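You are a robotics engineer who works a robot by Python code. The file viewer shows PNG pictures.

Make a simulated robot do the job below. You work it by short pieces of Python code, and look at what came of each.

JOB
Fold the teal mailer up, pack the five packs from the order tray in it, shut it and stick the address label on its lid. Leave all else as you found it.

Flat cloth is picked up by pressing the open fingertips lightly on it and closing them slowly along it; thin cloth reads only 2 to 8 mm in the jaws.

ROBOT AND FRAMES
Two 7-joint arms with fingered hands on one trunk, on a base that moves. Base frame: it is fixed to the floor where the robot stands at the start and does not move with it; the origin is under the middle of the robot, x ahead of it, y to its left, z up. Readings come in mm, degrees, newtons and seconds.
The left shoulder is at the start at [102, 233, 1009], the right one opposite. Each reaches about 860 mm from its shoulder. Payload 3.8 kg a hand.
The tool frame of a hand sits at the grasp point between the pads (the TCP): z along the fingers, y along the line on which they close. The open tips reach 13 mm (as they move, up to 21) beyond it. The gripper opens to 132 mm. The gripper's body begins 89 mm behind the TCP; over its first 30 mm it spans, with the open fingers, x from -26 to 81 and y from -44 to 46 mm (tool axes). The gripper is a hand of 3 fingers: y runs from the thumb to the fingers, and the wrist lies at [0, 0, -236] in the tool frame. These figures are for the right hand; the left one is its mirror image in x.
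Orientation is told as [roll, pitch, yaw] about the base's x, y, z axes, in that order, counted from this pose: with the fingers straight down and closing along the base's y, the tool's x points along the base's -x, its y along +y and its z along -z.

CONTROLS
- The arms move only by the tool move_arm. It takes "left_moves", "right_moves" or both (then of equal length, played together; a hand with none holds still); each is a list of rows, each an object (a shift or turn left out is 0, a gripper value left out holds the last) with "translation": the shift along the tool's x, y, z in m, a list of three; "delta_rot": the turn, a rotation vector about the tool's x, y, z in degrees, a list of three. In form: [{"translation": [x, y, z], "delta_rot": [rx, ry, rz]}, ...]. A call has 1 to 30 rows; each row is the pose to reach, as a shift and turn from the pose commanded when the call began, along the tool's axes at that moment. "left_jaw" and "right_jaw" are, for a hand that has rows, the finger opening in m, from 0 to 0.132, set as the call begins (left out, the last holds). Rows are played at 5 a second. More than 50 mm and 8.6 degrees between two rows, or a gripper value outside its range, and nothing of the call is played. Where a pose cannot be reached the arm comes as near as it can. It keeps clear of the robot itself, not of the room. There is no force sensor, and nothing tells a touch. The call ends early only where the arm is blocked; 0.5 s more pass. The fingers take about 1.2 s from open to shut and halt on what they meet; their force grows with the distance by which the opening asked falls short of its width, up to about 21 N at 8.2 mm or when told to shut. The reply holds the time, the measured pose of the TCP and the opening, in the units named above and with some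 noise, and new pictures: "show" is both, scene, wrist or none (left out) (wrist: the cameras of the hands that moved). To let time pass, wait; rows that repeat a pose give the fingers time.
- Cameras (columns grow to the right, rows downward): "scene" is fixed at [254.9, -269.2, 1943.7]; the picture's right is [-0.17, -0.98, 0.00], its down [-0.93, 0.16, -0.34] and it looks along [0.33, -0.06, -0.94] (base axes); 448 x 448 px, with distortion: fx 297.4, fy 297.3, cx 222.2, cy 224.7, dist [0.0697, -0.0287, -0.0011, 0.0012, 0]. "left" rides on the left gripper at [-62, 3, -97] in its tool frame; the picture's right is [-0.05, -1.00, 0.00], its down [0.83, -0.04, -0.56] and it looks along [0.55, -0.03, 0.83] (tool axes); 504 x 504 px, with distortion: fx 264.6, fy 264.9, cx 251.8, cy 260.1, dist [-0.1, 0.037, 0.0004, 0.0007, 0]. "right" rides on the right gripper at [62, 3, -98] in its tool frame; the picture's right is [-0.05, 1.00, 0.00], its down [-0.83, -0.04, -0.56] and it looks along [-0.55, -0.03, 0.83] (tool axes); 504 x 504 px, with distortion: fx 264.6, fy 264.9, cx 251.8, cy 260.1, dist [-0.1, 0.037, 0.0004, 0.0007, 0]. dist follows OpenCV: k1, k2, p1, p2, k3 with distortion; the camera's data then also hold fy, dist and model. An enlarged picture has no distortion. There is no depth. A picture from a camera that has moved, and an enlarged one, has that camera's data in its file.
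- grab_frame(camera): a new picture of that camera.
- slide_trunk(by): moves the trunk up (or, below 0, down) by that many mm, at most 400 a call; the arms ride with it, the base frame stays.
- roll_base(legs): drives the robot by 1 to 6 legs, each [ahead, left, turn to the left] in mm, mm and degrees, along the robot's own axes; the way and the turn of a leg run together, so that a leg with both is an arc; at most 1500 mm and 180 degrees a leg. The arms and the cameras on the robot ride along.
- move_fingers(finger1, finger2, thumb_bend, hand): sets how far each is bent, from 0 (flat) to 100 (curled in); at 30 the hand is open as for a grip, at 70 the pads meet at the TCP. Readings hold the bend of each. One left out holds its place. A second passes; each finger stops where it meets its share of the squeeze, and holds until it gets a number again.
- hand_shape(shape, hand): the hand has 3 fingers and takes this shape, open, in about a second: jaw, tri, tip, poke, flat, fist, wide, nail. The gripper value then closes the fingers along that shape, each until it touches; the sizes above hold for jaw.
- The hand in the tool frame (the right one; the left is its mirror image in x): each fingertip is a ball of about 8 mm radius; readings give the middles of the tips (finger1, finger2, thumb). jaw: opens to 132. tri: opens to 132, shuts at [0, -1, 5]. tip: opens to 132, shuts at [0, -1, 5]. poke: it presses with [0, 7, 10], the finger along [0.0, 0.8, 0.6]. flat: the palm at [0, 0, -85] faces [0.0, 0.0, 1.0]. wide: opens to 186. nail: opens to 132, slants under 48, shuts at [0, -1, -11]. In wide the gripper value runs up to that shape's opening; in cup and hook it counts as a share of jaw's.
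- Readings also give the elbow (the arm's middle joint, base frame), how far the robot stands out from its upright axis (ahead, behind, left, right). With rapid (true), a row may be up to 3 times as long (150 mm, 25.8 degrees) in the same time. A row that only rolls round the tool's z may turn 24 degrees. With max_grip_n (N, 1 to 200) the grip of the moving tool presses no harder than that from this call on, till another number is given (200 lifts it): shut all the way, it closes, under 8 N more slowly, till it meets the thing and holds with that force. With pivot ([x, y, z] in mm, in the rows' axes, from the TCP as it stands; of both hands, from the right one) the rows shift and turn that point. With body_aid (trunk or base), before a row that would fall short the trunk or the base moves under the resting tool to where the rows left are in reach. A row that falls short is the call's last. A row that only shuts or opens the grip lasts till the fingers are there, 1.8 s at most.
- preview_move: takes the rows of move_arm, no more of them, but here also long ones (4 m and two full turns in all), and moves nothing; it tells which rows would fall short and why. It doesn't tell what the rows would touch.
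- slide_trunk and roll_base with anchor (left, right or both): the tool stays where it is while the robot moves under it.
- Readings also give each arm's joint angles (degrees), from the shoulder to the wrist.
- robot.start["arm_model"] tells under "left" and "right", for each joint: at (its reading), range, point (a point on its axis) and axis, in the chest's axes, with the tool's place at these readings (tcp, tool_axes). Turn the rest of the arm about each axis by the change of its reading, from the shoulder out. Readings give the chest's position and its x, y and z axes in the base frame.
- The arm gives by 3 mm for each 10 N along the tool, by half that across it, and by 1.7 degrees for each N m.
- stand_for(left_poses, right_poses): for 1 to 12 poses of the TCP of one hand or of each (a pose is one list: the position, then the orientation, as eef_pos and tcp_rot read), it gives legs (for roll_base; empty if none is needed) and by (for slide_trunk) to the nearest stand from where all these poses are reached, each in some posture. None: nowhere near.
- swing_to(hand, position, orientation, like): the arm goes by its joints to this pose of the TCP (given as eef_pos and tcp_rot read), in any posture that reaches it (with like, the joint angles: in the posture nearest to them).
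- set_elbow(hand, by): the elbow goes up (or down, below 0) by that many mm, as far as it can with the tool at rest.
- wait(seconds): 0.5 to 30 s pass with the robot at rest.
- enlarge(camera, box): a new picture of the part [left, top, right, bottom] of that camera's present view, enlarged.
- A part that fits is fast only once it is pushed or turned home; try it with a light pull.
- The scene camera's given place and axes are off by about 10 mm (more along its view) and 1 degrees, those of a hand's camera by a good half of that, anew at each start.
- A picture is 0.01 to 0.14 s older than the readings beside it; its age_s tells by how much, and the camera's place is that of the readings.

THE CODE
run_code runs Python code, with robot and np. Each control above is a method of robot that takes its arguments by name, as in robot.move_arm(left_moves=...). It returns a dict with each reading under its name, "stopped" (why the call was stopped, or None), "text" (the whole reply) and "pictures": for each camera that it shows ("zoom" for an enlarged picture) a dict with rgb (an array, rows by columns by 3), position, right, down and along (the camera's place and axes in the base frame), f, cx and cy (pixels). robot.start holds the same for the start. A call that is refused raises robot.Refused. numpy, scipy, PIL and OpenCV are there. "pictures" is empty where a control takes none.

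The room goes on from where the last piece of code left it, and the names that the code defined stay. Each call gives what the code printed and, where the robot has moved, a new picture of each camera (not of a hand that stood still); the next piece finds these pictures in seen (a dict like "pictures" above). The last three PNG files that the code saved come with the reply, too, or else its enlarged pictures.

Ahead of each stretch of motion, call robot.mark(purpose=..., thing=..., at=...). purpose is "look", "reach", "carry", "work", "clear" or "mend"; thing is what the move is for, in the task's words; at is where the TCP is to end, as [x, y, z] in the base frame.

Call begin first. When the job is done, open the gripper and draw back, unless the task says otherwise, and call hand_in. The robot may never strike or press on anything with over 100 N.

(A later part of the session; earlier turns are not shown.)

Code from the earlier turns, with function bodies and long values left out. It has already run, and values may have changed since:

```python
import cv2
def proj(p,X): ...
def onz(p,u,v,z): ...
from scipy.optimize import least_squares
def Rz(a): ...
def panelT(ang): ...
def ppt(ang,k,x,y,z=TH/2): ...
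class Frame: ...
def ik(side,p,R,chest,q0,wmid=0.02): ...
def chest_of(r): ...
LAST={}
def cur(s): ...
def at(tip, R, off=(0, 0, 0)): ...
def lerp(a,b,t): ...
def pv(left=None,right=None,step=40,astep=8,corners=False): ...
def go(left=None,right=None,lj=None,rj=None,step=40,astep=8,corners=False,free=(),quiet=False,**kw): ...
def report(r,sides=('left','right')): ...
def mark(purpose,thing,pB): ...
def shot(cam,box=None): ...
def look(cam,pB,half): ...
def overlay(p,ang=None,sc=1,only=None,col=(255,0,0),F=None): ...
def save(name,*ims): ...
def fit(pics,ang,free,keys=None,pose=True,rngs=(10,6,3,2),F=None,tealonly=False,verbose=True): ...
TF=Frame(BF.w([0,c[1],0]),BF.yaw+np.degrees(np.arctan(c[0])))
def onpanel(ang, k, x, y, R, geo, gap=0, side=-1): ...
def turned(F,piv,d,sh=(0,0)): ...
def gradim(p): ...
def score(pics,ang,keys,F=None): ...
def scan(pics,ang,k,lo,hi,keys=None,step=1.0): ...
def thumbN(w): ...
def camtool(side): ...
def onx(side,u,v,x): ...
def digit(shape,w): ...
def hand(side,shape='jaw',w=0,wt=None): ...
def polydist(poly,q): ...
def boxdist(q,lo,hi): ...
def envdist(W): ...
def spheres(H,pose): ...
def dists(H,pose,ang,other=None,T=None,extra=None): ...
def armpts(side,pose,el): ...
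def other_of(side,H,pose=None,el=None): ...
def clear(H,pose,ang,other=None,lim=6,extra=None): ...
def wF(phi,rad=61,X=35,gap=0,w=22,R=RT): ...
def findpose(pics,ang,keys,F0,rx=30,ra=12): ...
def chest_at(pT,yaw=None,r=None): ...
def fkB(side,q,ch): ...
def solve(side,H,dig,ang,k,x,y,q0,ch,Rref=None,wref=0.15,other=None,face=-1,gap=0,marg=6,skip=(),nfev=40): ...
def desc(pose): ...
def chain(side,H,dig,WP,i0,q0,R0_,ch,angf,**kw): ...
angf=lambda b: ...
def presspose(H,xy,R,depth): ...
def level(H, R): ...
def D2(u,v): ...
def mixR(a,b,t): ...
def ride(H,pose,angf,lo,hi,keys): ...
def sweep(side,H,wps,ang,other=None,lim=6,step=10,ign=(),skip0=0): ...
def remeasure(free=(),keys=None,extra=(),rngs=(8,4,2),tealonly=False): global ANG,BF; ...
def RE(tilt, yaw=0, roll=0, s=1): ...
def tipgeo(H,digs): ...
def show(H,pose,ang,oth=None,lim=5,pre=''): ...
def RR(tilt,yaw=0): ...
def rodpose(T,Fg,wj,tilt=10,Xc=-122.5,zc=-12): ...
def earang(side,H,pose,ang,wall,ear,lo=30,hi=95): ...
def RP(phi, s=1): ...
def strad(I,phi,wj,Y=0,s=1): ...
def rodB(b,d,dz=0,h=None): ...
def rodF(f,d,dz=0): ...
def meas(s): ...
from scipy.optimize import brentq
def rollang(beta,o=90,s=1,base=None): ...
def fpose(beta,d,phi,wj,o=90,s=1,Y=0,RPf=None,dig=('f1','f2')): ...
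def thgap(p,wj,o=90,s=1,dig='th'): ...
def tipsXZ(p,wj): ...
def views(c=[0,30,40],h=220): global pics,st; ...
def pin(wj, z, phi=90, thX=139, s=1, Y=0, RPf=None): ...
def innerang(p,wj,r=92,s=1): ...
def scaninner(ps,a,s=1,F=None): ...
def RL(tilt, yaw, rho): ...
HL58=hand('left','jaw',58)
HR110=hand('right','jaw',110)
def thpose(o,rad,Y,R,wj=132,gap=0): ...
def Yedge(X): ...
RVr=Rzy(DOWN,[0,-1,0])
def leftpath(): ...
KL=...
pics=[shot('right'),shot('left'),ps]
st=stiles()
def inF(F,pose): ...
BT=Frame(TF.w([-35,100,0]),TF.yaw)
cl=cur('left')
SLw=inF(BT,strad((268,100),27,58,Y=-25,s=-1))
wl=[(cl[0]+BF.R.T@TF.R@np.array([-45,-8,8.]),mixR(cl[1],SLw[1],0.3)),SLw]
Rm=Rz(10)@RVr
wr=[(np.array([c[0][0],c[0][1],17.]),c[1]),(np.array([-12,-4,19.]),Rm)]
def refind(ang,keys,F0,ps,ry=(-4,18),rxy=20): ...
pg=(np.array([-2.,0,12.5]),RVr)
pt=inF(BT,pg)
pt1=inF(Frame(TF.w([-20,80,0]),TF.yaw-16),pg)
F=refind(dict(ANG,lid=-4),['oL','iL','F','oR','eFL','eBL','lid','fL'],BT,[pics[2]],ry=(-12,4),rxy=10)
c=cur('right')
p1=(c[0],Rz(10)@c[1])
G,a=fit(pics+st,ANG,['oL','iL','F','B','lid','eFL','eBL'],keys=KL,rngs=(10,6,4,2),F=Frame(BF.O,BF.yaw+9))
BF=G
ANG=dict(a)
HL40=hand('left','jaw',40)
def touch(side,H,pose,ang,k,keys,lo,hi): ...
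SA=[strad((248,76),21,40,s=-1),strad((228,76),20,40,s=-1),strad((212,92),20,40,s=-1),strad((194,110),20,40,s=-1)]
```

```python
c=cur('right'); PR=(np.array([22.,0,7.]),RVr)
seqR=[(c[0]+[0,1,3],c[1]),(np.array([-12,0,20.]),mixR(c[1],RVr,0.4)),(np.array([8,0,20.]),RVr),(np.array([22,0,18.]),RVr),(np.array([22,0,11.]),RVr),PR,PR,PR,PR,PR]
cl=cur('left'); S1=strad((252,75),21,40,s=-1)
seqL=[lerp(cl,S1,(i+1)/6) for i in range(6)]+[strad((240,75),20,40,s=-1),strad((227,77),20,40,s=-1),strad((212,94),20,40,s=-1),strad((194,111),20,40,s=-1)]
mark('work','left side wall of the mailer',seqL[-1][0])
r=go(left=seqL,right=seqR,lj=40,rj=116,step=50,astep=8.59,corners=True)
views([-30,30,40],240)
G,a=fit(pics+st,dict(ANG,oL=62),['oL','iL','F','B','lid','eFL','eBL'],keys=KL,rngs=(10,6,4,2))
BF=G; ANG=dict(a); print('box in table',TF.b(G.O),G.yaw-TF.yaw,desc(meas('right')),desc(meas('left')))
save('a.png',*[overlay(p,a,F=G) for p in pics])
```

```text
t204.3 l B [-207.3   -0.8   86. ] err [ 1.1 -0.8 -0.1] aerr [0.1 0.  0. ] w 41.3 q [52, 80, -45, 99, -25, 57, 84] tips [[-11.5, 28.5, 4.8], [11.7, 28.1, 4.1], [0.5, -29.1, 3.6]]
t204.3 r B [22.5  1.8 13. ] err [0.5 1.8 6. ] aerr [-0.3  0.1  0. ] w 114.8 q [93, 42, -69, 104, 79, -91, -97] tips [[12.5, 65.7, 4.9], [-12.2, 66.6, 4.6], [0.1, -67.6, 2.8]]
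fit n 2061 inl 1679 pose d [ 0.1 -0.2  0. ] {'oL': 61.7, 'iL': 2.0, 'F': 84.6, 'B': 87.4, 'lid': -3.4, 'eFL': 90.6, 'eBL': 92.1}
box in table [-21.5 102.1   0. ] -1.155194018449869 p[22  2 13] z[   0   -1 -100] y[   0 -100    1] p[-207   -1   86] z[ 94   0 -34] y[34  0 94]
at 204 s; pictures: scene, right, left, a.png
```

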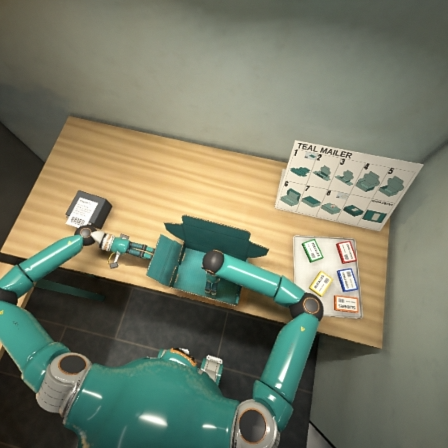

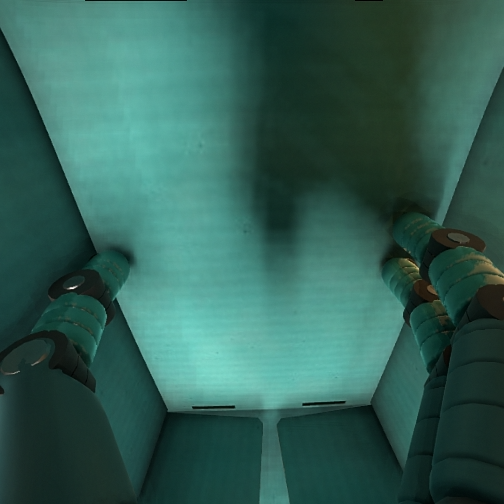

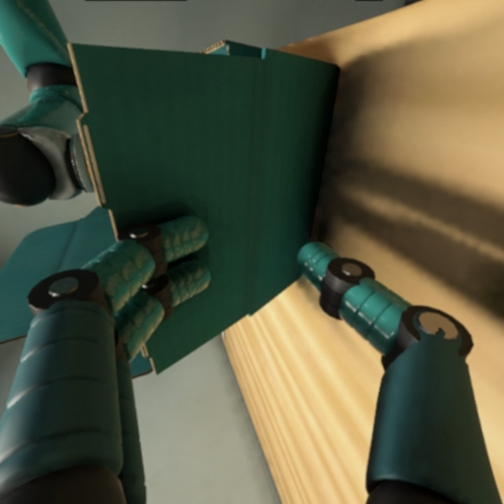

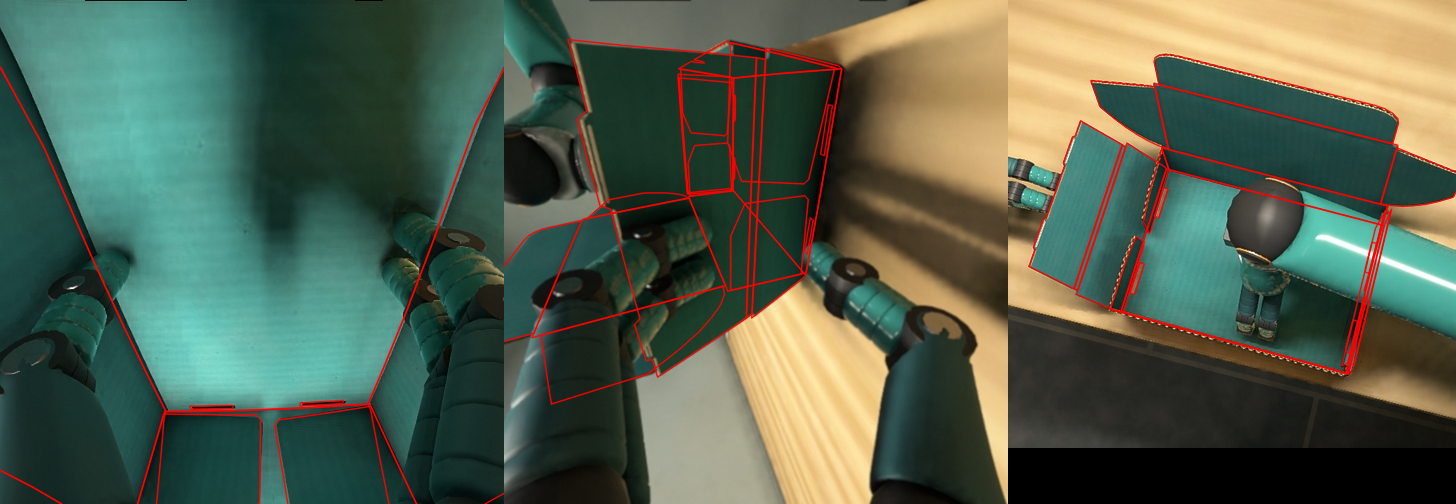

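```python
RL_=[(fpose(0,54,phi,58,o,s=-1),rollang(0,o,s=-1)) for o,phi in((68,20),(79,17),(90,14))]
for beta,d,g in((15,54,4),(30,53,2.5),(45,51,1.5),(60,50,1),(75,51,0.5),(90,53,0.5),(105,57,0.5),(118,60,0.5)):
    phi=brentq(lambda f:thgap(fpose(beta,d,f,58,s=-1),58,s=-1)-g,-10,92); RL_.append((fpose(beta,d,phi,58,s=-1),rollang(beta,s=-1)))
_=pv(left=[p for p,A in RL_]+[pin(42,35,86,140,s=-1),pin(24,24,94,138,s=-1)])
if 'every row' in _['text']:
    mark('work','left inner panel of the mailer: roll it in',RL_[-1][0][0])
    r=go(left=[p for p,A in RL_[:7]],lj=58,step=22,astep=6,corners=True); report(r,['right'])
    views([-40,30,40],200)
    G,a=fit(pics+st,dict(ANG,oL=91,rL=45,iL=15),['oL','rL','iL','F','B','lid'],keys=KL,rngs=(8,4,2))
    save('a.png',*[overlay(p,a,F=G) for p in pics])
```

```text
13 rows: every row is in reach
left fingertips at the last pose, as now bent (base frame): [[493.0, -173.0, 822.0], [514.0, -183.0, 822.0], [528.0, -127.0, 827.0]]
t207.2 l B [-113.7   -0.    93.3] err [-0.2 -0.   1.3] aerr [ 0.  -0.4  0.3] w 57.8 q [84, 78, -67, 114, -59, 45, 128] tips [[-11.8, 37.3, 6.1], [12.1, 36.6, 5.9], [0.2, -38.1, 4.3]]
t207.2 r B [22.4  1.6 13.5] err [0.4 1.5 6.5] aerr [-0.2  0.1  0. ] w 116.5 q [93, 42, -69, 104, 79, -91, -97] tips [[12.5, 65.7, 4.9], [-12.2, 66.6, 4.6], [-0.3, -67.3, 3.8]]
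fit n 1913 inl 1667 pose d [-0.7 -1.3 -0.2] {'oL': 89.9, 'rL': 43.0, 'iL': 14.2, 'F': 86.1, 'B': 86.3, 'lid': -2.3}
at 207 s; pictures: scene, left, a.png
```

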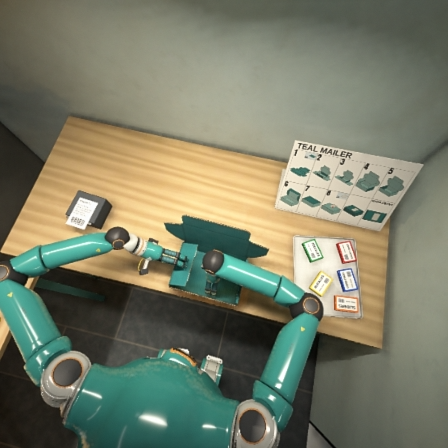

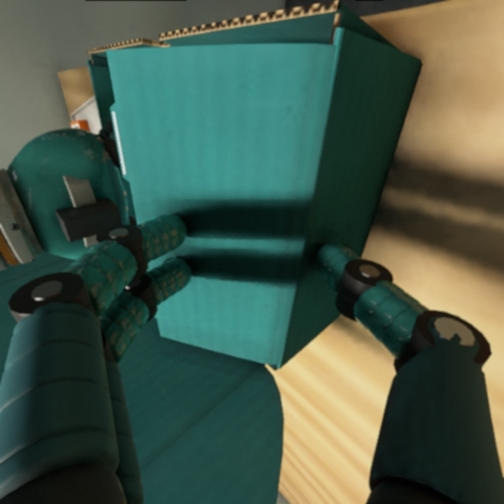

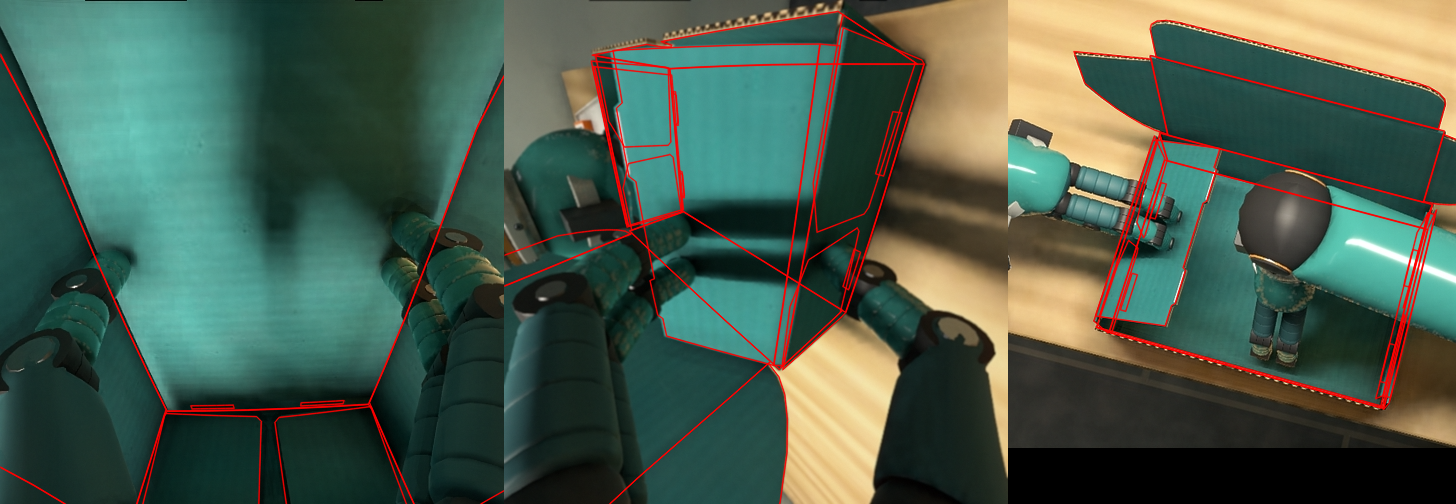

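```python
BF=G; ANG=dict(a)
r=go(left=[p for p,A in RL_[7:]],step=22,astep=6,corners=True)
if not r['stopped']:
    p=pin(42,34,87,139,s=-1); r=go(left=[p],lj=42,step=25,astep=6)
    p=pin(26,22,95,137,s=-1); r=go(left=[lerp(cur('left'),p,0.5),p,p,p],lj=26,corners=True); report(r,['right'])
views([-40,30,40],200)
G,a=fit(pics+st,dict(ANG,oL=90,rL=98,iL=60),['oL','F','B','lid'],keys=[k for k in KL if k!='iL'],rngs=(6,4,2))
a=scaninner([pics[1],pics[0]],a,-1,G)
save('a.png',*[overlay(p,a,F=G) for p in pics])
```

```text
t209.0 l B [-98.   -0.2  56.1] err [ 2.4 -0.2  1.3] aerr [ 0.   0.2 -0. ] w 58.8 q [104, 62, -81, 114, -85, 66, 161] tips [[-12.0, 37.2, 5.7], [11.9, 36.8, 5.1], [0.2, -38.1, 4.3]]
t210.1 l B [-109.2   -0.5   41.7] err [ 0.7 -0.5  1.9] aerr [ 0.1 -0.2  0.2] w 46.1 q [107, 56, -85, 111, -88, 74, 167] tips [[-12.3, 31.1, 5.5], [12.1, 31.4, 6.0], [0.1, -29.7, 2.4]]
t211.4 l B [-114.     0.2   26. ] err [1.4 0.2 1.6] aerr [0.2 0.1 0.2] w 27.4 q [109, 51, -89, 109, -91, 80, 170] tips [[-11.7, 20.8, 4.7], [11.9, 21.1, 4.4], [0.2, -20.4, 3.8]]
t211.4 r B [22.8  3.5 14. ] err [0.2 1.9 7. ] aerr [0.1 0.2 0. ] w 115.4 q [93, 42, -69, 105, 79, -90, -97] tips [[12.0, 66.6, 4.4], [-11.6, 65.7, 4.6], [-0.3, -67.3, 3.8]]
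fit n 1219 inl 1010 pose d [0.2 4.5 0.1] {'oL': 91.1, 'F': 81.8, 'B': 90.4, 'lid': -5.8}
[(311, 90, 162), (297, 100, 162), (291, 80, 162), (266, 90, 161), (262, 90, 163)]
at 212 s; pictures: scene, left, a.png
```

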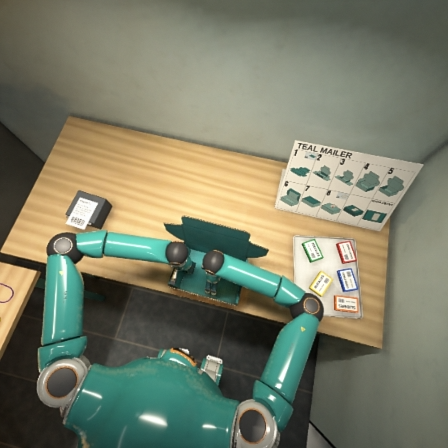

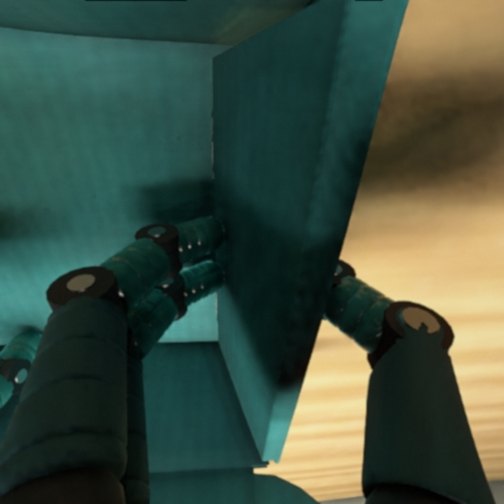

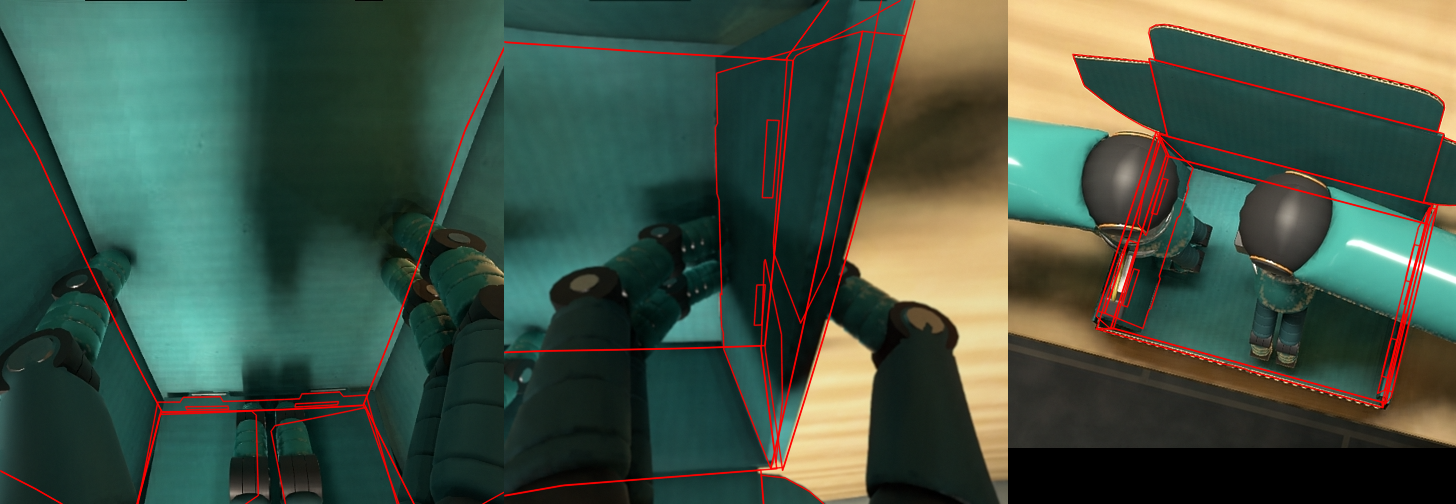

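```python
pp=(np.array([-121.5,0,26.5]),RP(81,-1)); c=cur('left')
mark('work','left inner panel: tabs into the slots',pp[0])
r=go(left=[lerp(c,pp,0.25),lerp(c,pp,0.5),lerp(c,pp,0.75),pp,pp,pp],lj=0,corners=True); report(r,['right'])
views([-40,30,40],200)
z=look('right',[-119,0,20],95)
save('a.png',pics[1]['rgb'],cv2.convertScaleAbs(z['rgb'],alpha=2),pics[2]['rgb'])
```

```text
t213.2 l B [-122.6   -0.2   24.5] err [-1.1 -0.2 -2. ] aerr [-0.1  0.4  0.1] w 11.6 q [104, 61, -85, 113, -89, 68, 163] tips [[-12.2, 10.2, 3.9], [12.6, 10.6, 3.7], [0.4, -10.5, 2.7]]
t213.2 r B [22.8  3.3 14. ] err [0.2 1.8 7. ] aerr [-0.   0.1  0.1] w 115.6 q [93, 42, -69, 105, 79, -90, -97] tips [[12.0, 66.6, 4.4], [-11.6, 65.7, 4.6], [-0.3, -67.3, 3.8]]
at 213 s; pictures: scene, left, a.png
```

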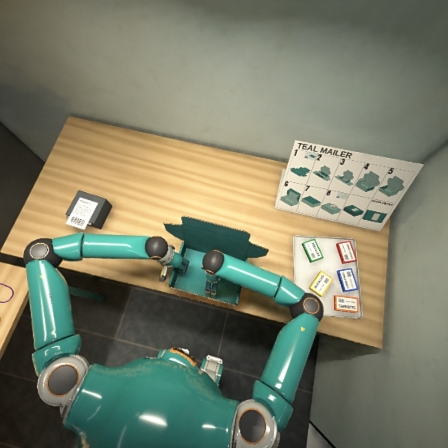

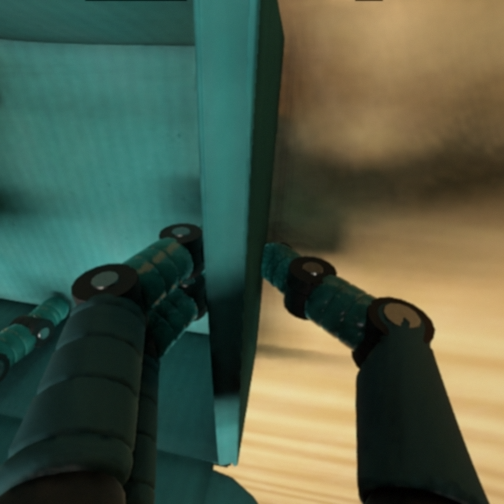

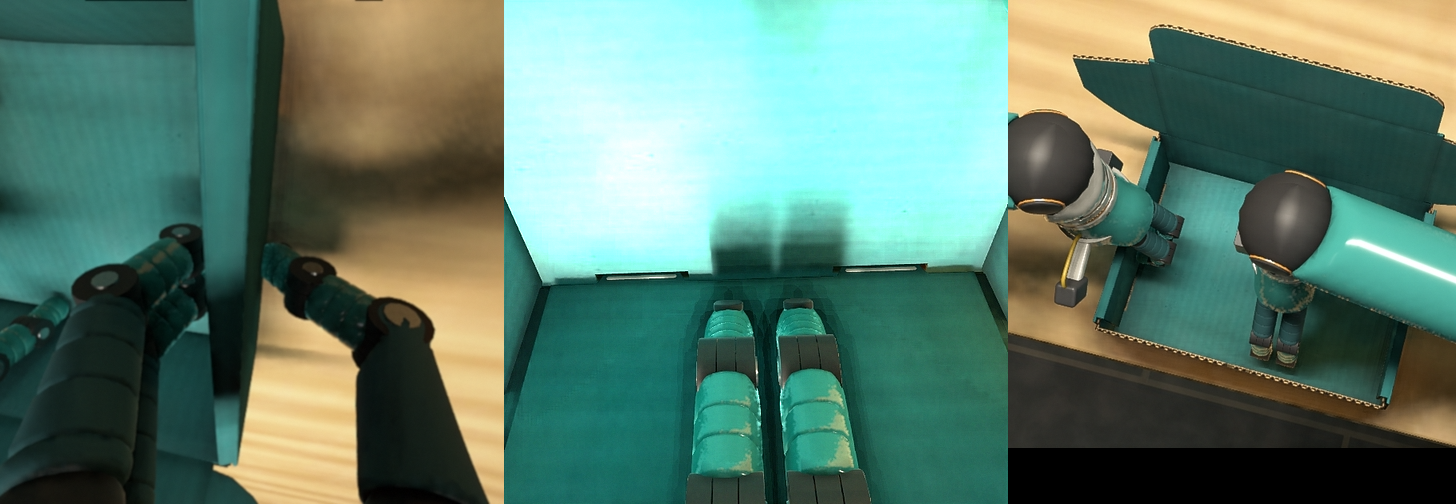

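```python
c=cur('left'); p1=(np.array([-124,0,60.]),RP(82,-1)); p2=(np.array([-130,0,105.]),RP(78,-1))
mark('clear','rolled left wall of the mailer',p2[0])
r=go(left=[c,lerp(c,p1,0.3),p1,p2],lj=50,step=50,corners=True,free=('left',))
views([-20,30,40],200)
KB=['oR','oL','iL','iR','F','B','lid','fR','fL','tuck']
G,a=fit(pics+st,dict(ANG,oL=89,rL=92,iL=86,oR=89,rR=92,iR=86),['oL','oR','F','B','lid'],keys=KB,rngs=(5,3,2))
z=look('right',[-119,43,5],30); z2=look('right',[-119,-43,5],30)
save('a.png',overlay(pics[1],a,F=G),cv2.convertScaleAbs(z['rgb'],alpha=1.5),cv2.convertScaleAbs(z2['rgb'],alpha=1.5),overlay(pics[2],a,F=G))
```

```text
t215.7 l B [-127.4   -2.5  106.4] err [ 2.6 -2.5  1.4] aerr [0.3 0.  0.1] w 49.7 q [108, 67, -79, 116, -79, 72, 160] tips [[-12.5, 33.3, 5.7], [12.3, 32.9, 5.0], [0.0, -34.6, 3.7]]
fit n 1792 inl 1544 pose d [-0.1  0.2  0.1] {'oL': 89.3, 'oR': 88.7, 'F': 84.9, 'B': 87.3, 'lid': -2.7}
at 216 s; pictures: scene, left, a.png
```

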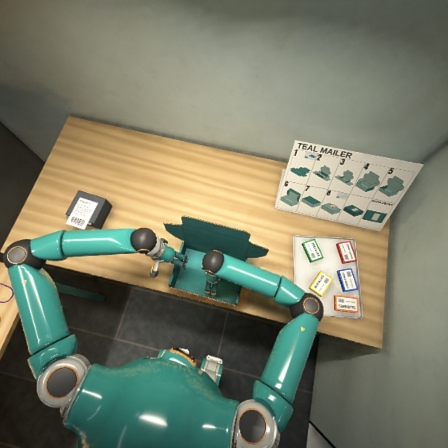

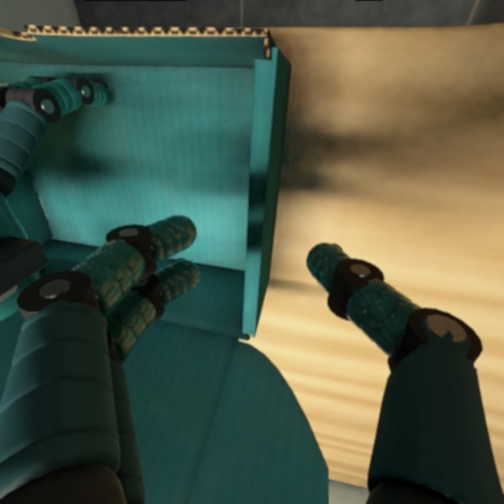

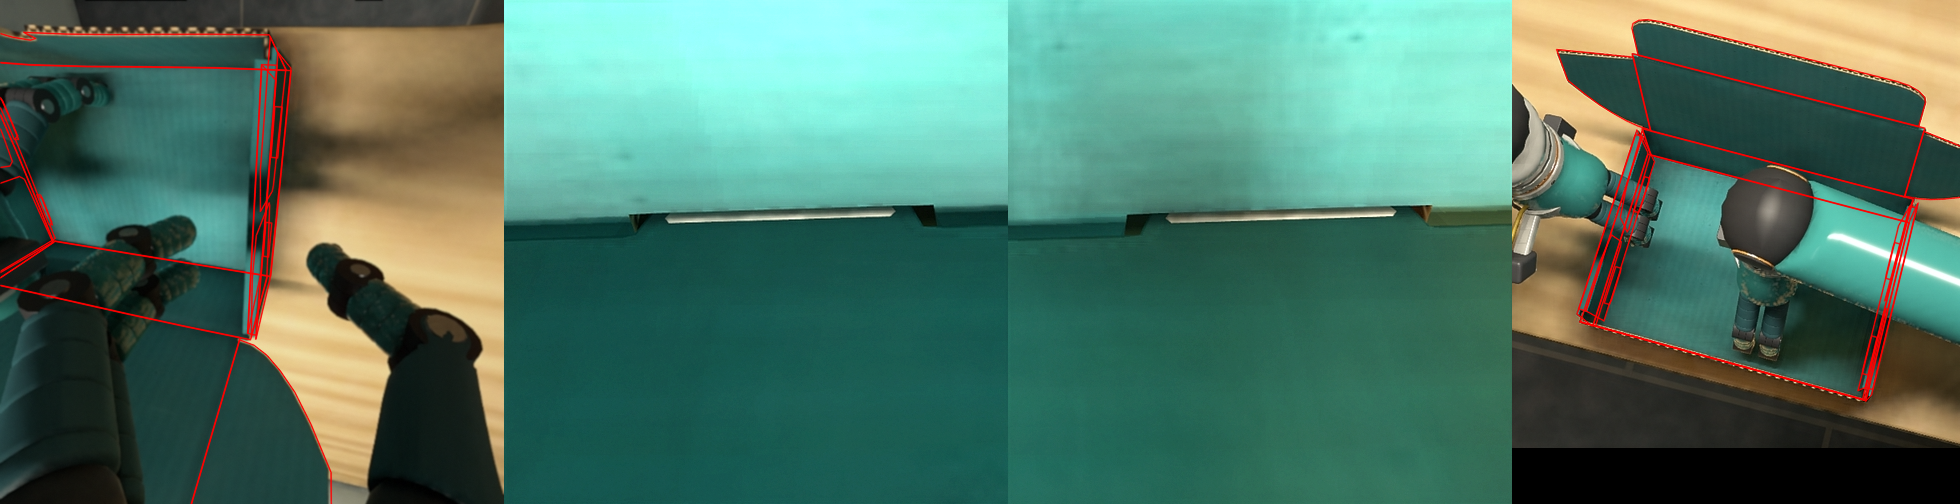

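```python
BF=G; ANG=dict(a)
pk=[shot('scene',b) for b in ([290,228,366,304],[290,255,366,331])]
for p in pk: print(p['position'],p['f'])
save('a.png',*[cv2.resize(p['rgb'],None,fx=2,fy=2,interpolation=cv2.INTER_CUBIC) for p in pk])
print(r['text'])
```

```text
[ 258.8 -268.4 1944.9] 1766.9
[ 258.8 -268.4 1944.9] 1768.7
t: 215.7
left_eef_pos: [517.6, -141.8, 908.4]
left_tcp_rot: [12.0, 0.3, 154.3]
left_grip_width: 49.7
left_shape: jaw
left_bend: [55.0, 55.0, 55.0]
left_fingertips: [[-12.5, 33.3, 5.7], [12.3, 32.9, 5.0], [0.0, -34.6, 3.7]]
left_joint angles: [108.3, 67.1, -78.7, 115.6, -79.3, 72.3, 159.7]
left_elbow: [541.1, 201.6, 1168.2]
right_eef_pos: [457.4, -279.5, 815.9]
right_tcp_rot: [-0.1, 0.0, 64.6]
right_grip_width: 115.1
right_shape: jaw
right_bend: [35.0, 35.0, 35.0]
right_fingertips: [[12.0, 66.6, 4.4], [-11.6, 65.7, 4.6], [-0.3, -67.3, 3.8]]
right_joint angles: [93.3, 41.9, -69.0, 104.7, 79.1, -90.5, -96.9]
right_elbow: [272.6, -515.8, 1055.8]
left joints allow a turn about the tool's z of: [330.0, -10.0]
trunk travel left (down, up): [-409.0, 73.0]
robot x, y, heading: [64.5, -55.9, -24.1]
stands out: [529.0, 280.0, 497.0, 389.0]
chest position: [91.6, -68.6, 1110.9]
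chest axes: [[0.844, -0.3766, -0.3818], [0.4075, 0.9132, 0.0], [0.3487, -0.1556, 0.9242]]
at 216 s; pictures: a.png
```

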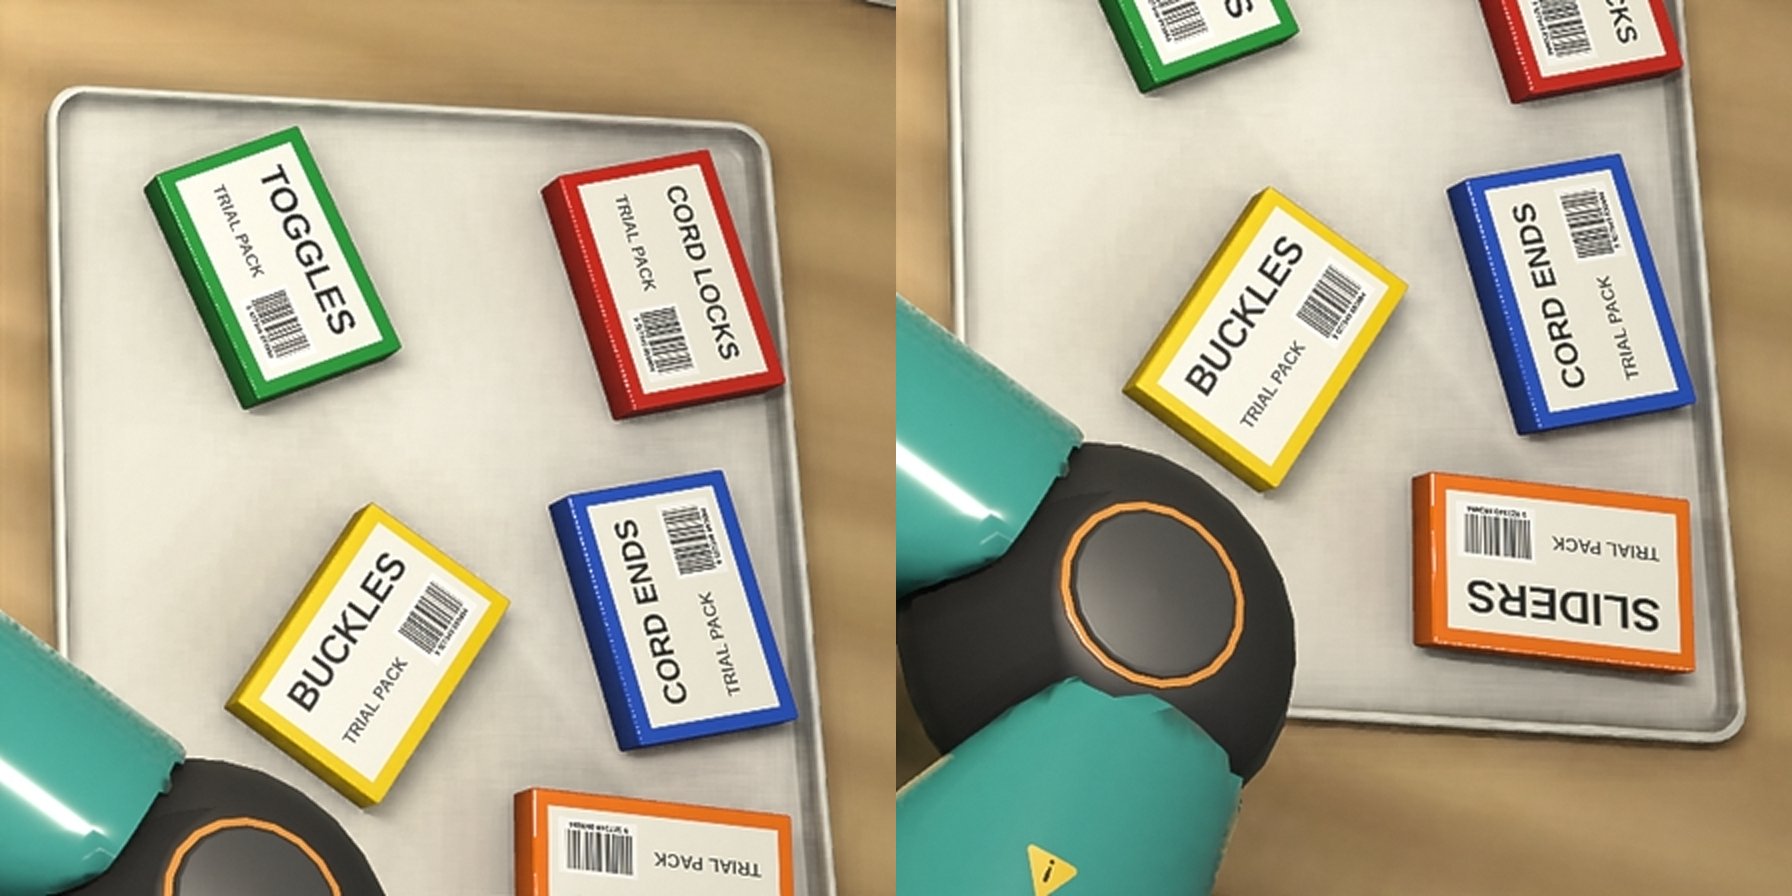

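```python
OB={'green':(0,[(159,174),(298,126),(401,346),(259,396)],{0:(144,189),3:(244,409)}),
'red':(0,[(561,175),(709,150),(785,384),(636,411)],{0:(541,190),3:(616,420)}),
'yellow':(1,[(1270,186),(1408,285),(1279,483),(1138,381)],{3:(1122,390),2:(1264,492),0:(1254,197)}),
'blue':(1,[(1467,180),(1621,154),(1696,401),(1541,428)],{0:(1448,191),3:(1519,435)}),
'orange':(1,[(1689,499),(1695,671),(1434,643),(1432,472)],{3:(1413,478),2:(1414,645)})}
def pcorn(x,y,th,L,W,z): return (np.array([[L/2,W/2,0],[L/2,-W/2,0],[-L/2,-W/2,0],[-L/2,W/2,0]])@Rz(th).T)+[x,y,z]
PK={}
for n,(i,top,bot) in OB.items():
    p=pk[i]; uv=lambda q:(np.array(q,float)-[896*i,0]+0.5)/2-0.5
    T=TF.b(np.array([onz(p,*uv(q),802+28) for q in top])); c=T.mean(0); d=T[0]+T[1]-T[2]-T[3]
    def f(v):
        x,y,th,L,W,H=v
        return np.r_[(proj(p,TF.w(pcorn(x,y,th,L,W,3+H)))-[uv(q) for q in top]).ravel(),(proj(p,TF.w(pcorn(x,y,th,L,W,3)))[list(bot)]-[uv(q) for q in bot.values()]).ravel()]
    s=least_squares(f,[c[0],c[1],np.degrees(np.arctan2(d[1],d[0])),85,55,25]); PK[n]=s.x; print(n,s.x.round(1),np.abs(s.fun).max().round(1))
for q,i in (((62,97),0),((765,132),0),((1738,733),1)): print(TF.b(onz(pk[i],(q[0]-896*i)/2,q[1]/2,802+14)).round())
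```

```text
green [342.5 288.3 122.8  78.9  50.4  18.6] 0.3
red [468.6 312.8 113.7  79.9  50.6  17.2] 0.8
yellow [390.3 169.8  65.9  78.2  51.5  17.1] 0.9
blue [482.5 206.4 113.   78.9  50.6  17.8] 0.4
orange [485.9 118.5   7.5  79.1  51.5  17.2] 0.5
[266. 329.  14.]
[496. 373.  14.]
[545.  84.  14.]
at 216 s; pictures: none, as the robot has not moved
```

```python
ANG.update(oL=89,rL=92,iL=86,oR=89,rR=92,iR=86,eFL=90,eBL=90,eFR=90,eBR=90)
def RM(tilt,yaw,rho,s):  # s=-1 left hand pointing +X; s=+1 right hand, mirrored
    R=RL(tilt,yaw,rho)
    if s==-1: return R
    M=np.diag([-1.,1,1]); return M@R@M
def flappath(s,wj=38,u=86):
    hp=ppt(ANG,'lid',s*114.7,157+u); Y0,z0=hp[1],hp[2]; R=RM(12,0,0,s); off=[0,wj/2+8.3,4.7]
    K=[(222,Y0+20),(160,Y0+22),(156,Y0+2),(154,Y0-18),(148,Y0-34),(134,Y0-43),(112,Y0-44),(96,Y0-44),(84,Y0-44)]
    return [at([s*x,y,z0],R,off) for x,y in K]
def flapang(side,H,pose,k,lo=0):
    for o in np.arange(lo,175,1.):
        D,_=dists(H,pose,dict(ANG,**{k:o}))
        if D[k].min()>=0: return o
HL38=hand('left','jaw',38); FP_=flappath(-1); oth=other_of('right',hand('right','jaw',116))
o=0
for pa,pb in zip(FP_,FP_[1:]):
    for t in (0.25,0.5,0.75,1):
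        p=lerp(pa,pb,t); o=flapang('left',HL38,p,'fL',o)
    print(desc(pb),o,clear(HL38,pb,dict(ANG,fL=o),oth,6))
cl=cur('left'); p0=FP_[0]
wl=[(cl[0]+[-35,0,22],mixR(cl[1],p0[1],0.15)),(np.array([-215,45,150.]),mixR(cl[1],p0[1],0.55)),(np.array([-228,105,160.]),mixR(cl[1],p0[1],0.85)),p0]
sweep('left',HL38,wl,ANG,oth,lim=12)
_=pv(left=wl+FP_[1:])
```

```text
p[-165  143  163] z[ 98   0 -21] y[   0 -100    0] 4.0 [(1.0, 'f21-fL'), (2.6, 'f22-fL'), (5.2, 'f12-fL'), (5.4, 'f11-fL')]
p[-161  123  163] z[ 98   0 -21] y[   0 -100    0] 21.0 [(0.1, 'f22-fL'), (0.2, 'f21-fL'), (4.0, 'f12-fL'), (4.7, 'f11-fL'), (5.3, 'f2T-fL'), (5.8, 'f2N-fL')]
p[-159  103  163] z[ 98   0 -21] y[   0 -100    0] 44.0 [(0.1, 'f2N-fL'), (2.4, 'f2T-fL'), (4.7, 'f22-fL'), (5.2, 'f1N-fL')]
p[-153   87  163] z[ 98   0 -21] y[   0 -100    0] 65.0 [(0.1, 'f2N-fL'), (3.7, 'f2T-fL'), (5.5, 'f1N-fL')]
p[-139   78  163] z[ 98   0 -21] y[   0 -100    0] 86.0 [(0.8, 'f2N-fL'), (4.3, 'f2T-fL'), (5.9, 'f1N-fL')]
p[-117   77  163] z[ 98   0 -21] y[   0 -100    0] 111.0 [(0.3, 'f2N-fL'), (1.6, 'thT-lid'), (1.9, 'f2T-fL'), (2.0, 'thT-fL'), (4.2, 'f1N-fL'), (5.8, 'f1T-fL'), (5.8, 'th2-fL')]
p[-101   77  163] z[ 98   0 -21] y[   0 -100    0] 126.0 [(0.0, 'f2T-fL'), (0.4, 'f2N-fL'), (1.6, 'thT-lid'), (2.7, 'f1T-fL'), (3.1, 'f1N-fL'), (5.3, 'th2-lid')]
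p[-89  77 163] z[ 98   0 -21] y[   0 -100    0] 136.0 [(0.1, 'f2T-fL'), (1.6, 'thT-lid'), (1.9, 'f1T-fL'), (2.0, 'f2N-fL'), (3.8, 'f1N-fL'), (5.3, 'th2-lid')]
sweep []
19 rows: every row is in reach
left fingertips at the last pose, as now bent (base frame): [[542.0, -199.0, 951.0], [540.0, -204.0, 975.0], [602.0, -230.0, 963.0]]
at 216 s; pictures: scene
```

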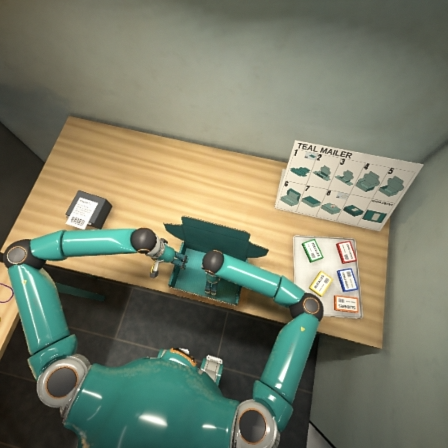

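```python
def flappath(s,wj=41,u=86):
    hp=ppt(ANG,'lid',s*114.7,157+u); Y0,z0=hp[1],hp[2]; R=RM(12,0,0,s); off=[0,wj/2+8.3,4.7]
    K=[(215,Y0+29),(163,Y0+29),(156,Y0+4),(154,Y0-18),(148,Y0-34),(134,Y0-43),(112,Y0-44),(96,Y0-44),(83,Y0-44)]
    return [at([s*x,y,z0],R,off) for x,y in K]
FP_=flappath(-1); wl[-1]=FP_[0]
mark('reach','left flap of the lid',FP_[1][0])
r=go(left=wl+FP_[1:2],lj=41,step=40,astep=8.4)
mark('work','left flap of the lid',FP_[-1][0])
r=go(left=FP_[2:6],step=20,corners=True); report(r,['right'])
views([-60,60,100],200)
KB=['oR','oL','F','B','lid','fR','fL','tuck']
a=scan(pics+st,ANG,'lid',-20,25,keys=['lid','fR','tuck'])
a=scan(pics+st,a,'fL',40,120,keys=['fL'])
G,a=fit(pics+st,a,['F','B','lid','fL'],keys=KB,rngs=(5,3,2))
save('a.png',*[overlay(p,a,F=G) for p in pics])
```

```text
t219.2 l B [-166.9  150.3  163.7] err [ 0.7 -1.   1.1] aerr [-0.2  0.1 -0.3] w 40.4 q [78, 58, -50, 61, -26, 74, 0] tips [[-12.4, 28.9, 5.6], [11.5, 29.5, 6.9], [-0.6, -30.6, 4.2]]
t220.8 l B [-140.7   77.7  160.6] err [-2.1 -1.6 -2. ] aerr [-0.1  0.2 -0.1] w 40.2 q [69, 69, -49, 88, -23, 59, 3] tips [[-11.9, 28.4, 4.8], [11.9, 26.9, 5.8], [-0.6, -30.6, 4.2]]
t220.8 r B [22.8  2.1 13.9] err [-0.   0.8  6.9] aerr [0.1 0.1 0.2] w 115.8 q [94, 42, -69, 105, 79, -91, -97] tips [[11.3, 65.6, 4.4], [-11.9, 66.7, 5.0], [0.0, -65.7, 5.7]]
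scan lid [(16.0, 2797), (19.0, 1369), (12.0, 747)]
scan fL [(50.0, 913), (52.0, 901), (67.0, 719)]
fit n 1445 inl 1164 pose d [ 0.5  0.9 -0.3] {'F': 83.9, 'B': 85.5, 'lid': 18.5, 'fL': 54.2}
at 221 s; pictures: scene, left, a.png
```

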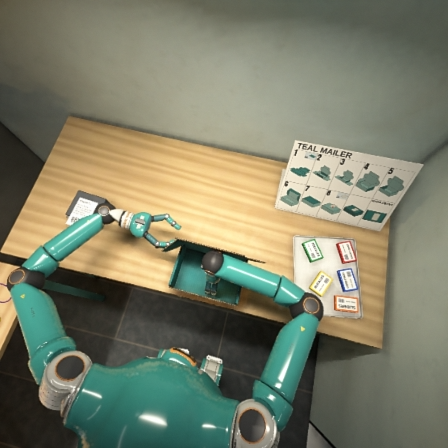

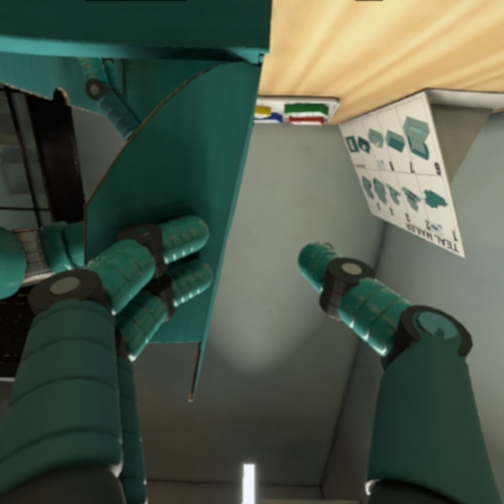

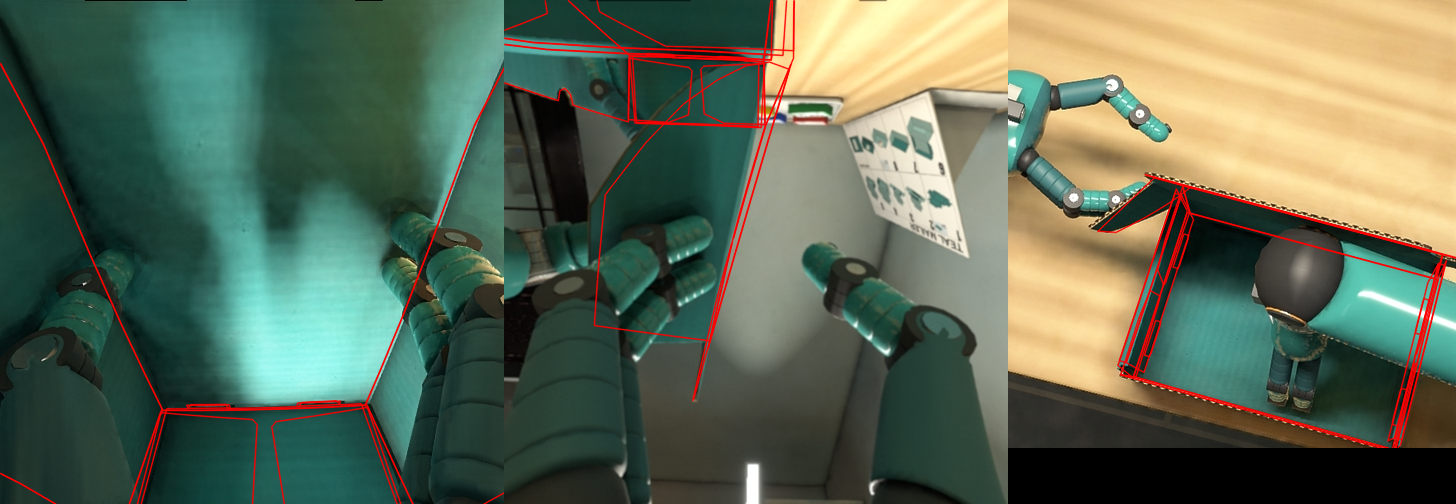

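```python
A1=dict(a); hp=BF.b(G.w(ppt(A1,'lid',-114.7,157+88))); print(hp)
HL41=hand('left','jaw',41); R=cur('left')[1]; off=[0,41/2+8.3,4.7]; Y0,z0=hp[1],hp[2]
FP2=[at([-x,y,z0],R,off) for x,y in ((141,Y0-27),(136,Y0-40),(120,Y0-44),(104,Y0-44),(92,Y0-43),(83,Y0-42))]
o=50; pa=cur('left')
for pb in FP2:
    for t in (0.25,0.5,0.75,1):
        p=lerp(pa,pb,t)
        for o in np.arange(o,175,1.):
            if dists(HL41,p,dict(A1,fL=o))[0]['fL'][~np.char.startswith(HL41[2],'th')].min()>=0: break
    print(desc(pb),o,clear(HL41,pb,dict(A1,fL=o),oth,6)); pa=pb
r=go(left=FP2,step=20,corners=True); report(r,['right'])
views([-60,60,100],200)
a=scan(pics+st,dict(A1,fL=130),'lid',-20,25,keys=['lid','fR','tuck'])
a=scan(pics+st,a,'fL',90,160,keys=['fL'])
G,a=fit(pics+st,a,['F','B','lid','fL'],keys=KB,rngs=(5,3,2),pose=False)
save('a.png',*[overlay(p,a,F=G) for p in pics])
```

```text
[-113.8   67.9  161.2]
p[-146   70  162] z[ 98   0 -21] y[   0 -100    0] 72.0 [(3.0, 'f2N-fL'), (6.0, 'f1N-fL')]
p[-141   57  162] z[ 98   0 -21] y[   0 -100    0] 81.0 [(0.2, 'f2N-fL'), (3.8, 'f2T-fL'), (4.3, 'f1N-fL')]
p[-125   53  162] z[ 98   0 -21] y[   0 -100    0] 104.0 [(0.2, 'f2N-fL'), (2.6, 'f2T-fL')]
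p[-109   53  162] z[ 98   0 -21] y[   0 -100    0] 123.0 [(0.1, 'f2N-fL'), (0.6, 'f2T-fL'), (5.8, 'thT-lid')]
p[-97  54 162] z[ 98   0 -21] y[   0 -100    0] 136.0 [(0.2, 'f2T-fL'), (1.6, 'f2N-fL')]
p[-88  55 162] z[ 98   0 -21] y[   0 -100    0] 144.0 [(0.2, 'f2T-fL'), (2.9, 'f2N-fL')]
t222.5 l B [-90.6  54.9 161.5] err [-3.   0.1 -0.7] aerr [-0.1  0.2 -0.1] w 37.7 q [70, 68, -50, 97, -26, 49, 7] tips [[-11.8, 25.7, 5.4], [12.0, 29.3, 5.4], [-0.6, -25.5, 3.1]]
t222.5 r B [23.9 -0.1 12.8] err [ 1.2 -1.4  5.8] aerr [-0.1  0.1  0.1] w 114.6 q [93, 42, -69, 105, 79, -91, -97] tips [[11.7, 68.2, 4.3], [-11.3, 65.9, 5.9], [-0.2, -67.0, 4.0]]
scan lid [(12.0, 2303), (21.0, 1224), (2.0, 567)]
scan fL [(130.0, 775), (133.0, 525), (138.0, 434)]
fit n 1446 inl 1173 pose d [0. 0. 0.] {'F': 84.4, 'B': 92.0, 'lid': 3.2, 'fL': 133.5}
at 223 s; pictures: scene, left, a.png
```

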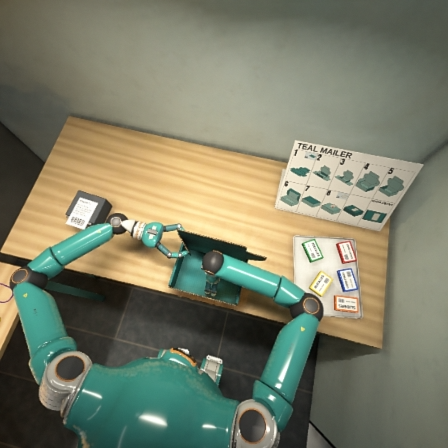

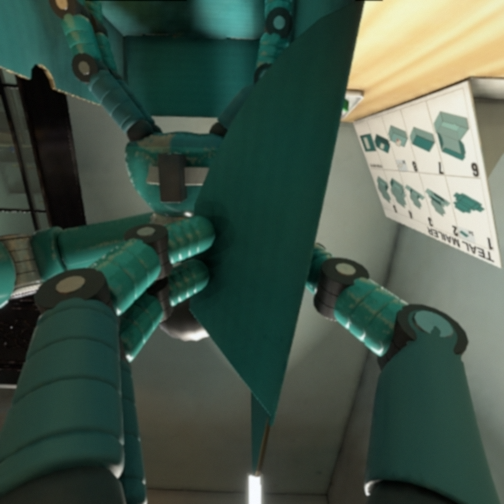

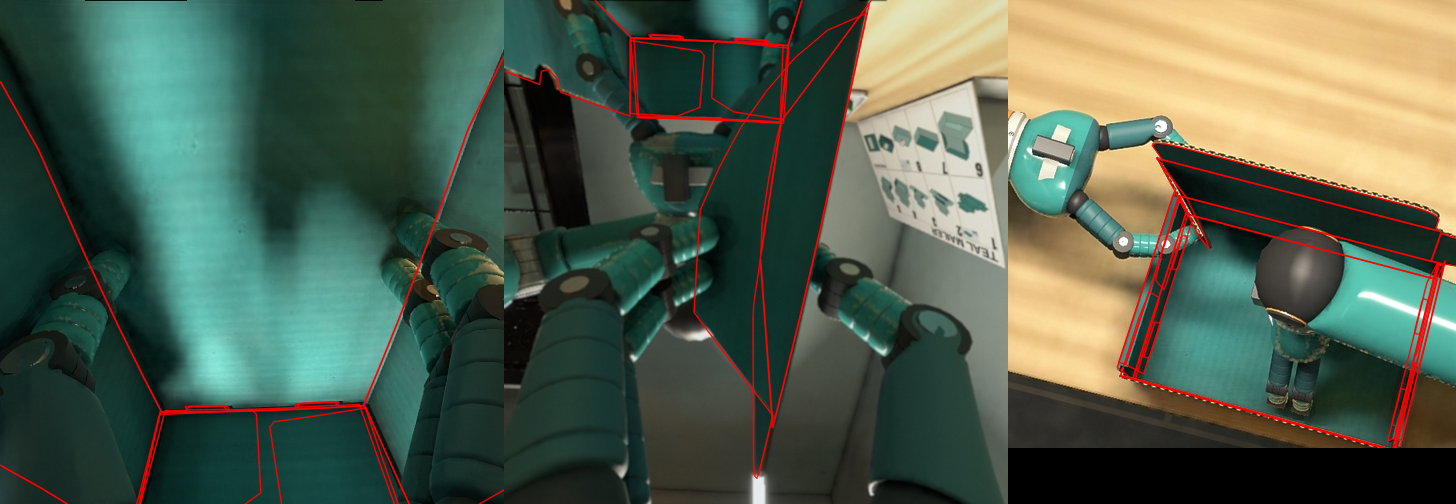

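```python
ANG=dict(a); cl=cur('left')
mark('clear','left flap of the lid',cl[0]+[-85,0,0])
r=go(left=[(cl[0]+[-40,0,0],cl[1]),(cl[0]+[-85,-5,0],cl[1])],step=28,free=('left',))
views([-60,60,100],200)
a=scan(pics+st,dict(ANG,fL=66),'lid',-20,25,keys=['lid','fR','tuck'])
a=scan(pics+st,a,'fL',40,100,keys=['fL'])
G,a=fit(pics+st,a,['F','B','lid','fL'],keys=KB,rngs=(5,3,2),pose=False)
ANG=dict(a)
def check2(seq,Hs,ang,lim=8,q0=None):
    res={}; q={s:np.array(LAST['r'][s+'_joint angles']) for s in ('left','right')}; ch=chest_of(LAST['r']); T=panelT(ang)
    full={s:[cur(s)]+list(seq.get(s,[cur(s)]*len(next(iter(seq.values()))))) for s in ('left','right')}
    n=len(full['left'])-1; worst=0
    for i in range(n):
        el={}
        for s in full:
            p=full[s][i+1]; q[s],e,w_=ik(s,BF.w(p[0]),BF.R@p[1],ch,q[s]); el[s]=BF.b(w_); worst=max(worst,e)
        for t in (0.5,1):
            P={s:lerp(full[s][i],full[s][i+1],t) for s in full}
            for s,o in (('left','right'),('right','left')):
                if s not in seq: continue
                H=Hs[s](i+t) if callable(Hs[s]) else Hs[s]; Ho=Hs[o](i+t) if callable(Hs[o]) else Hs[o]
                D,nm=dists(H,P[s],ang,other_of(o,Ho,P[o],el[o]),T,armpts(s,P[s],el[s]))
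                for k,d in D.items():
                    j=np.argmin(d); key=s[0]+':'+k
                    if d[j]<(lim if k!='other' else 25) and (key not in res or d[j]<res[key][0]): res[key]=(round(float(d[j]),1),str(nm[j]),i+t)
    print('check2 ikerr %.1f'%worst,res); return res
def jawf(side,w0,w1,rate=18): return lambda i: hand(side,'jaw',float(np.round(w0+np.clip(w1-w0,-rate*i,rate*i))))
save('a.png',*[overlay(p,a,F=G) for p in pics])
```

```text
t224.6 l B [-173.9   50.9  161.8] err [-1.3  1.2 -0.4] aerr [-0.2  0.1 -0. ] w 41.8 q [63, 75, -45, 92, -21, 61, 0] tips [[-11.9, 28.3, 5.6], [12.0, 29.3, 5.4], [-0.4, -30.2, 3.8]]
scan lid [(-1.0, 2312), (-6.0, 694), (12.0, 610)]
scan fL [(70.0, 1153), (93.0, 235), (78.0, 223)]
fit n 1397 inl 1033 pose d [0. 0. 0.] {'F': 84.5, 'B': 91.7, 'lid': -0.1, 'fL': 69.4}
at 225 s; pictures: scene, left, a.png
```

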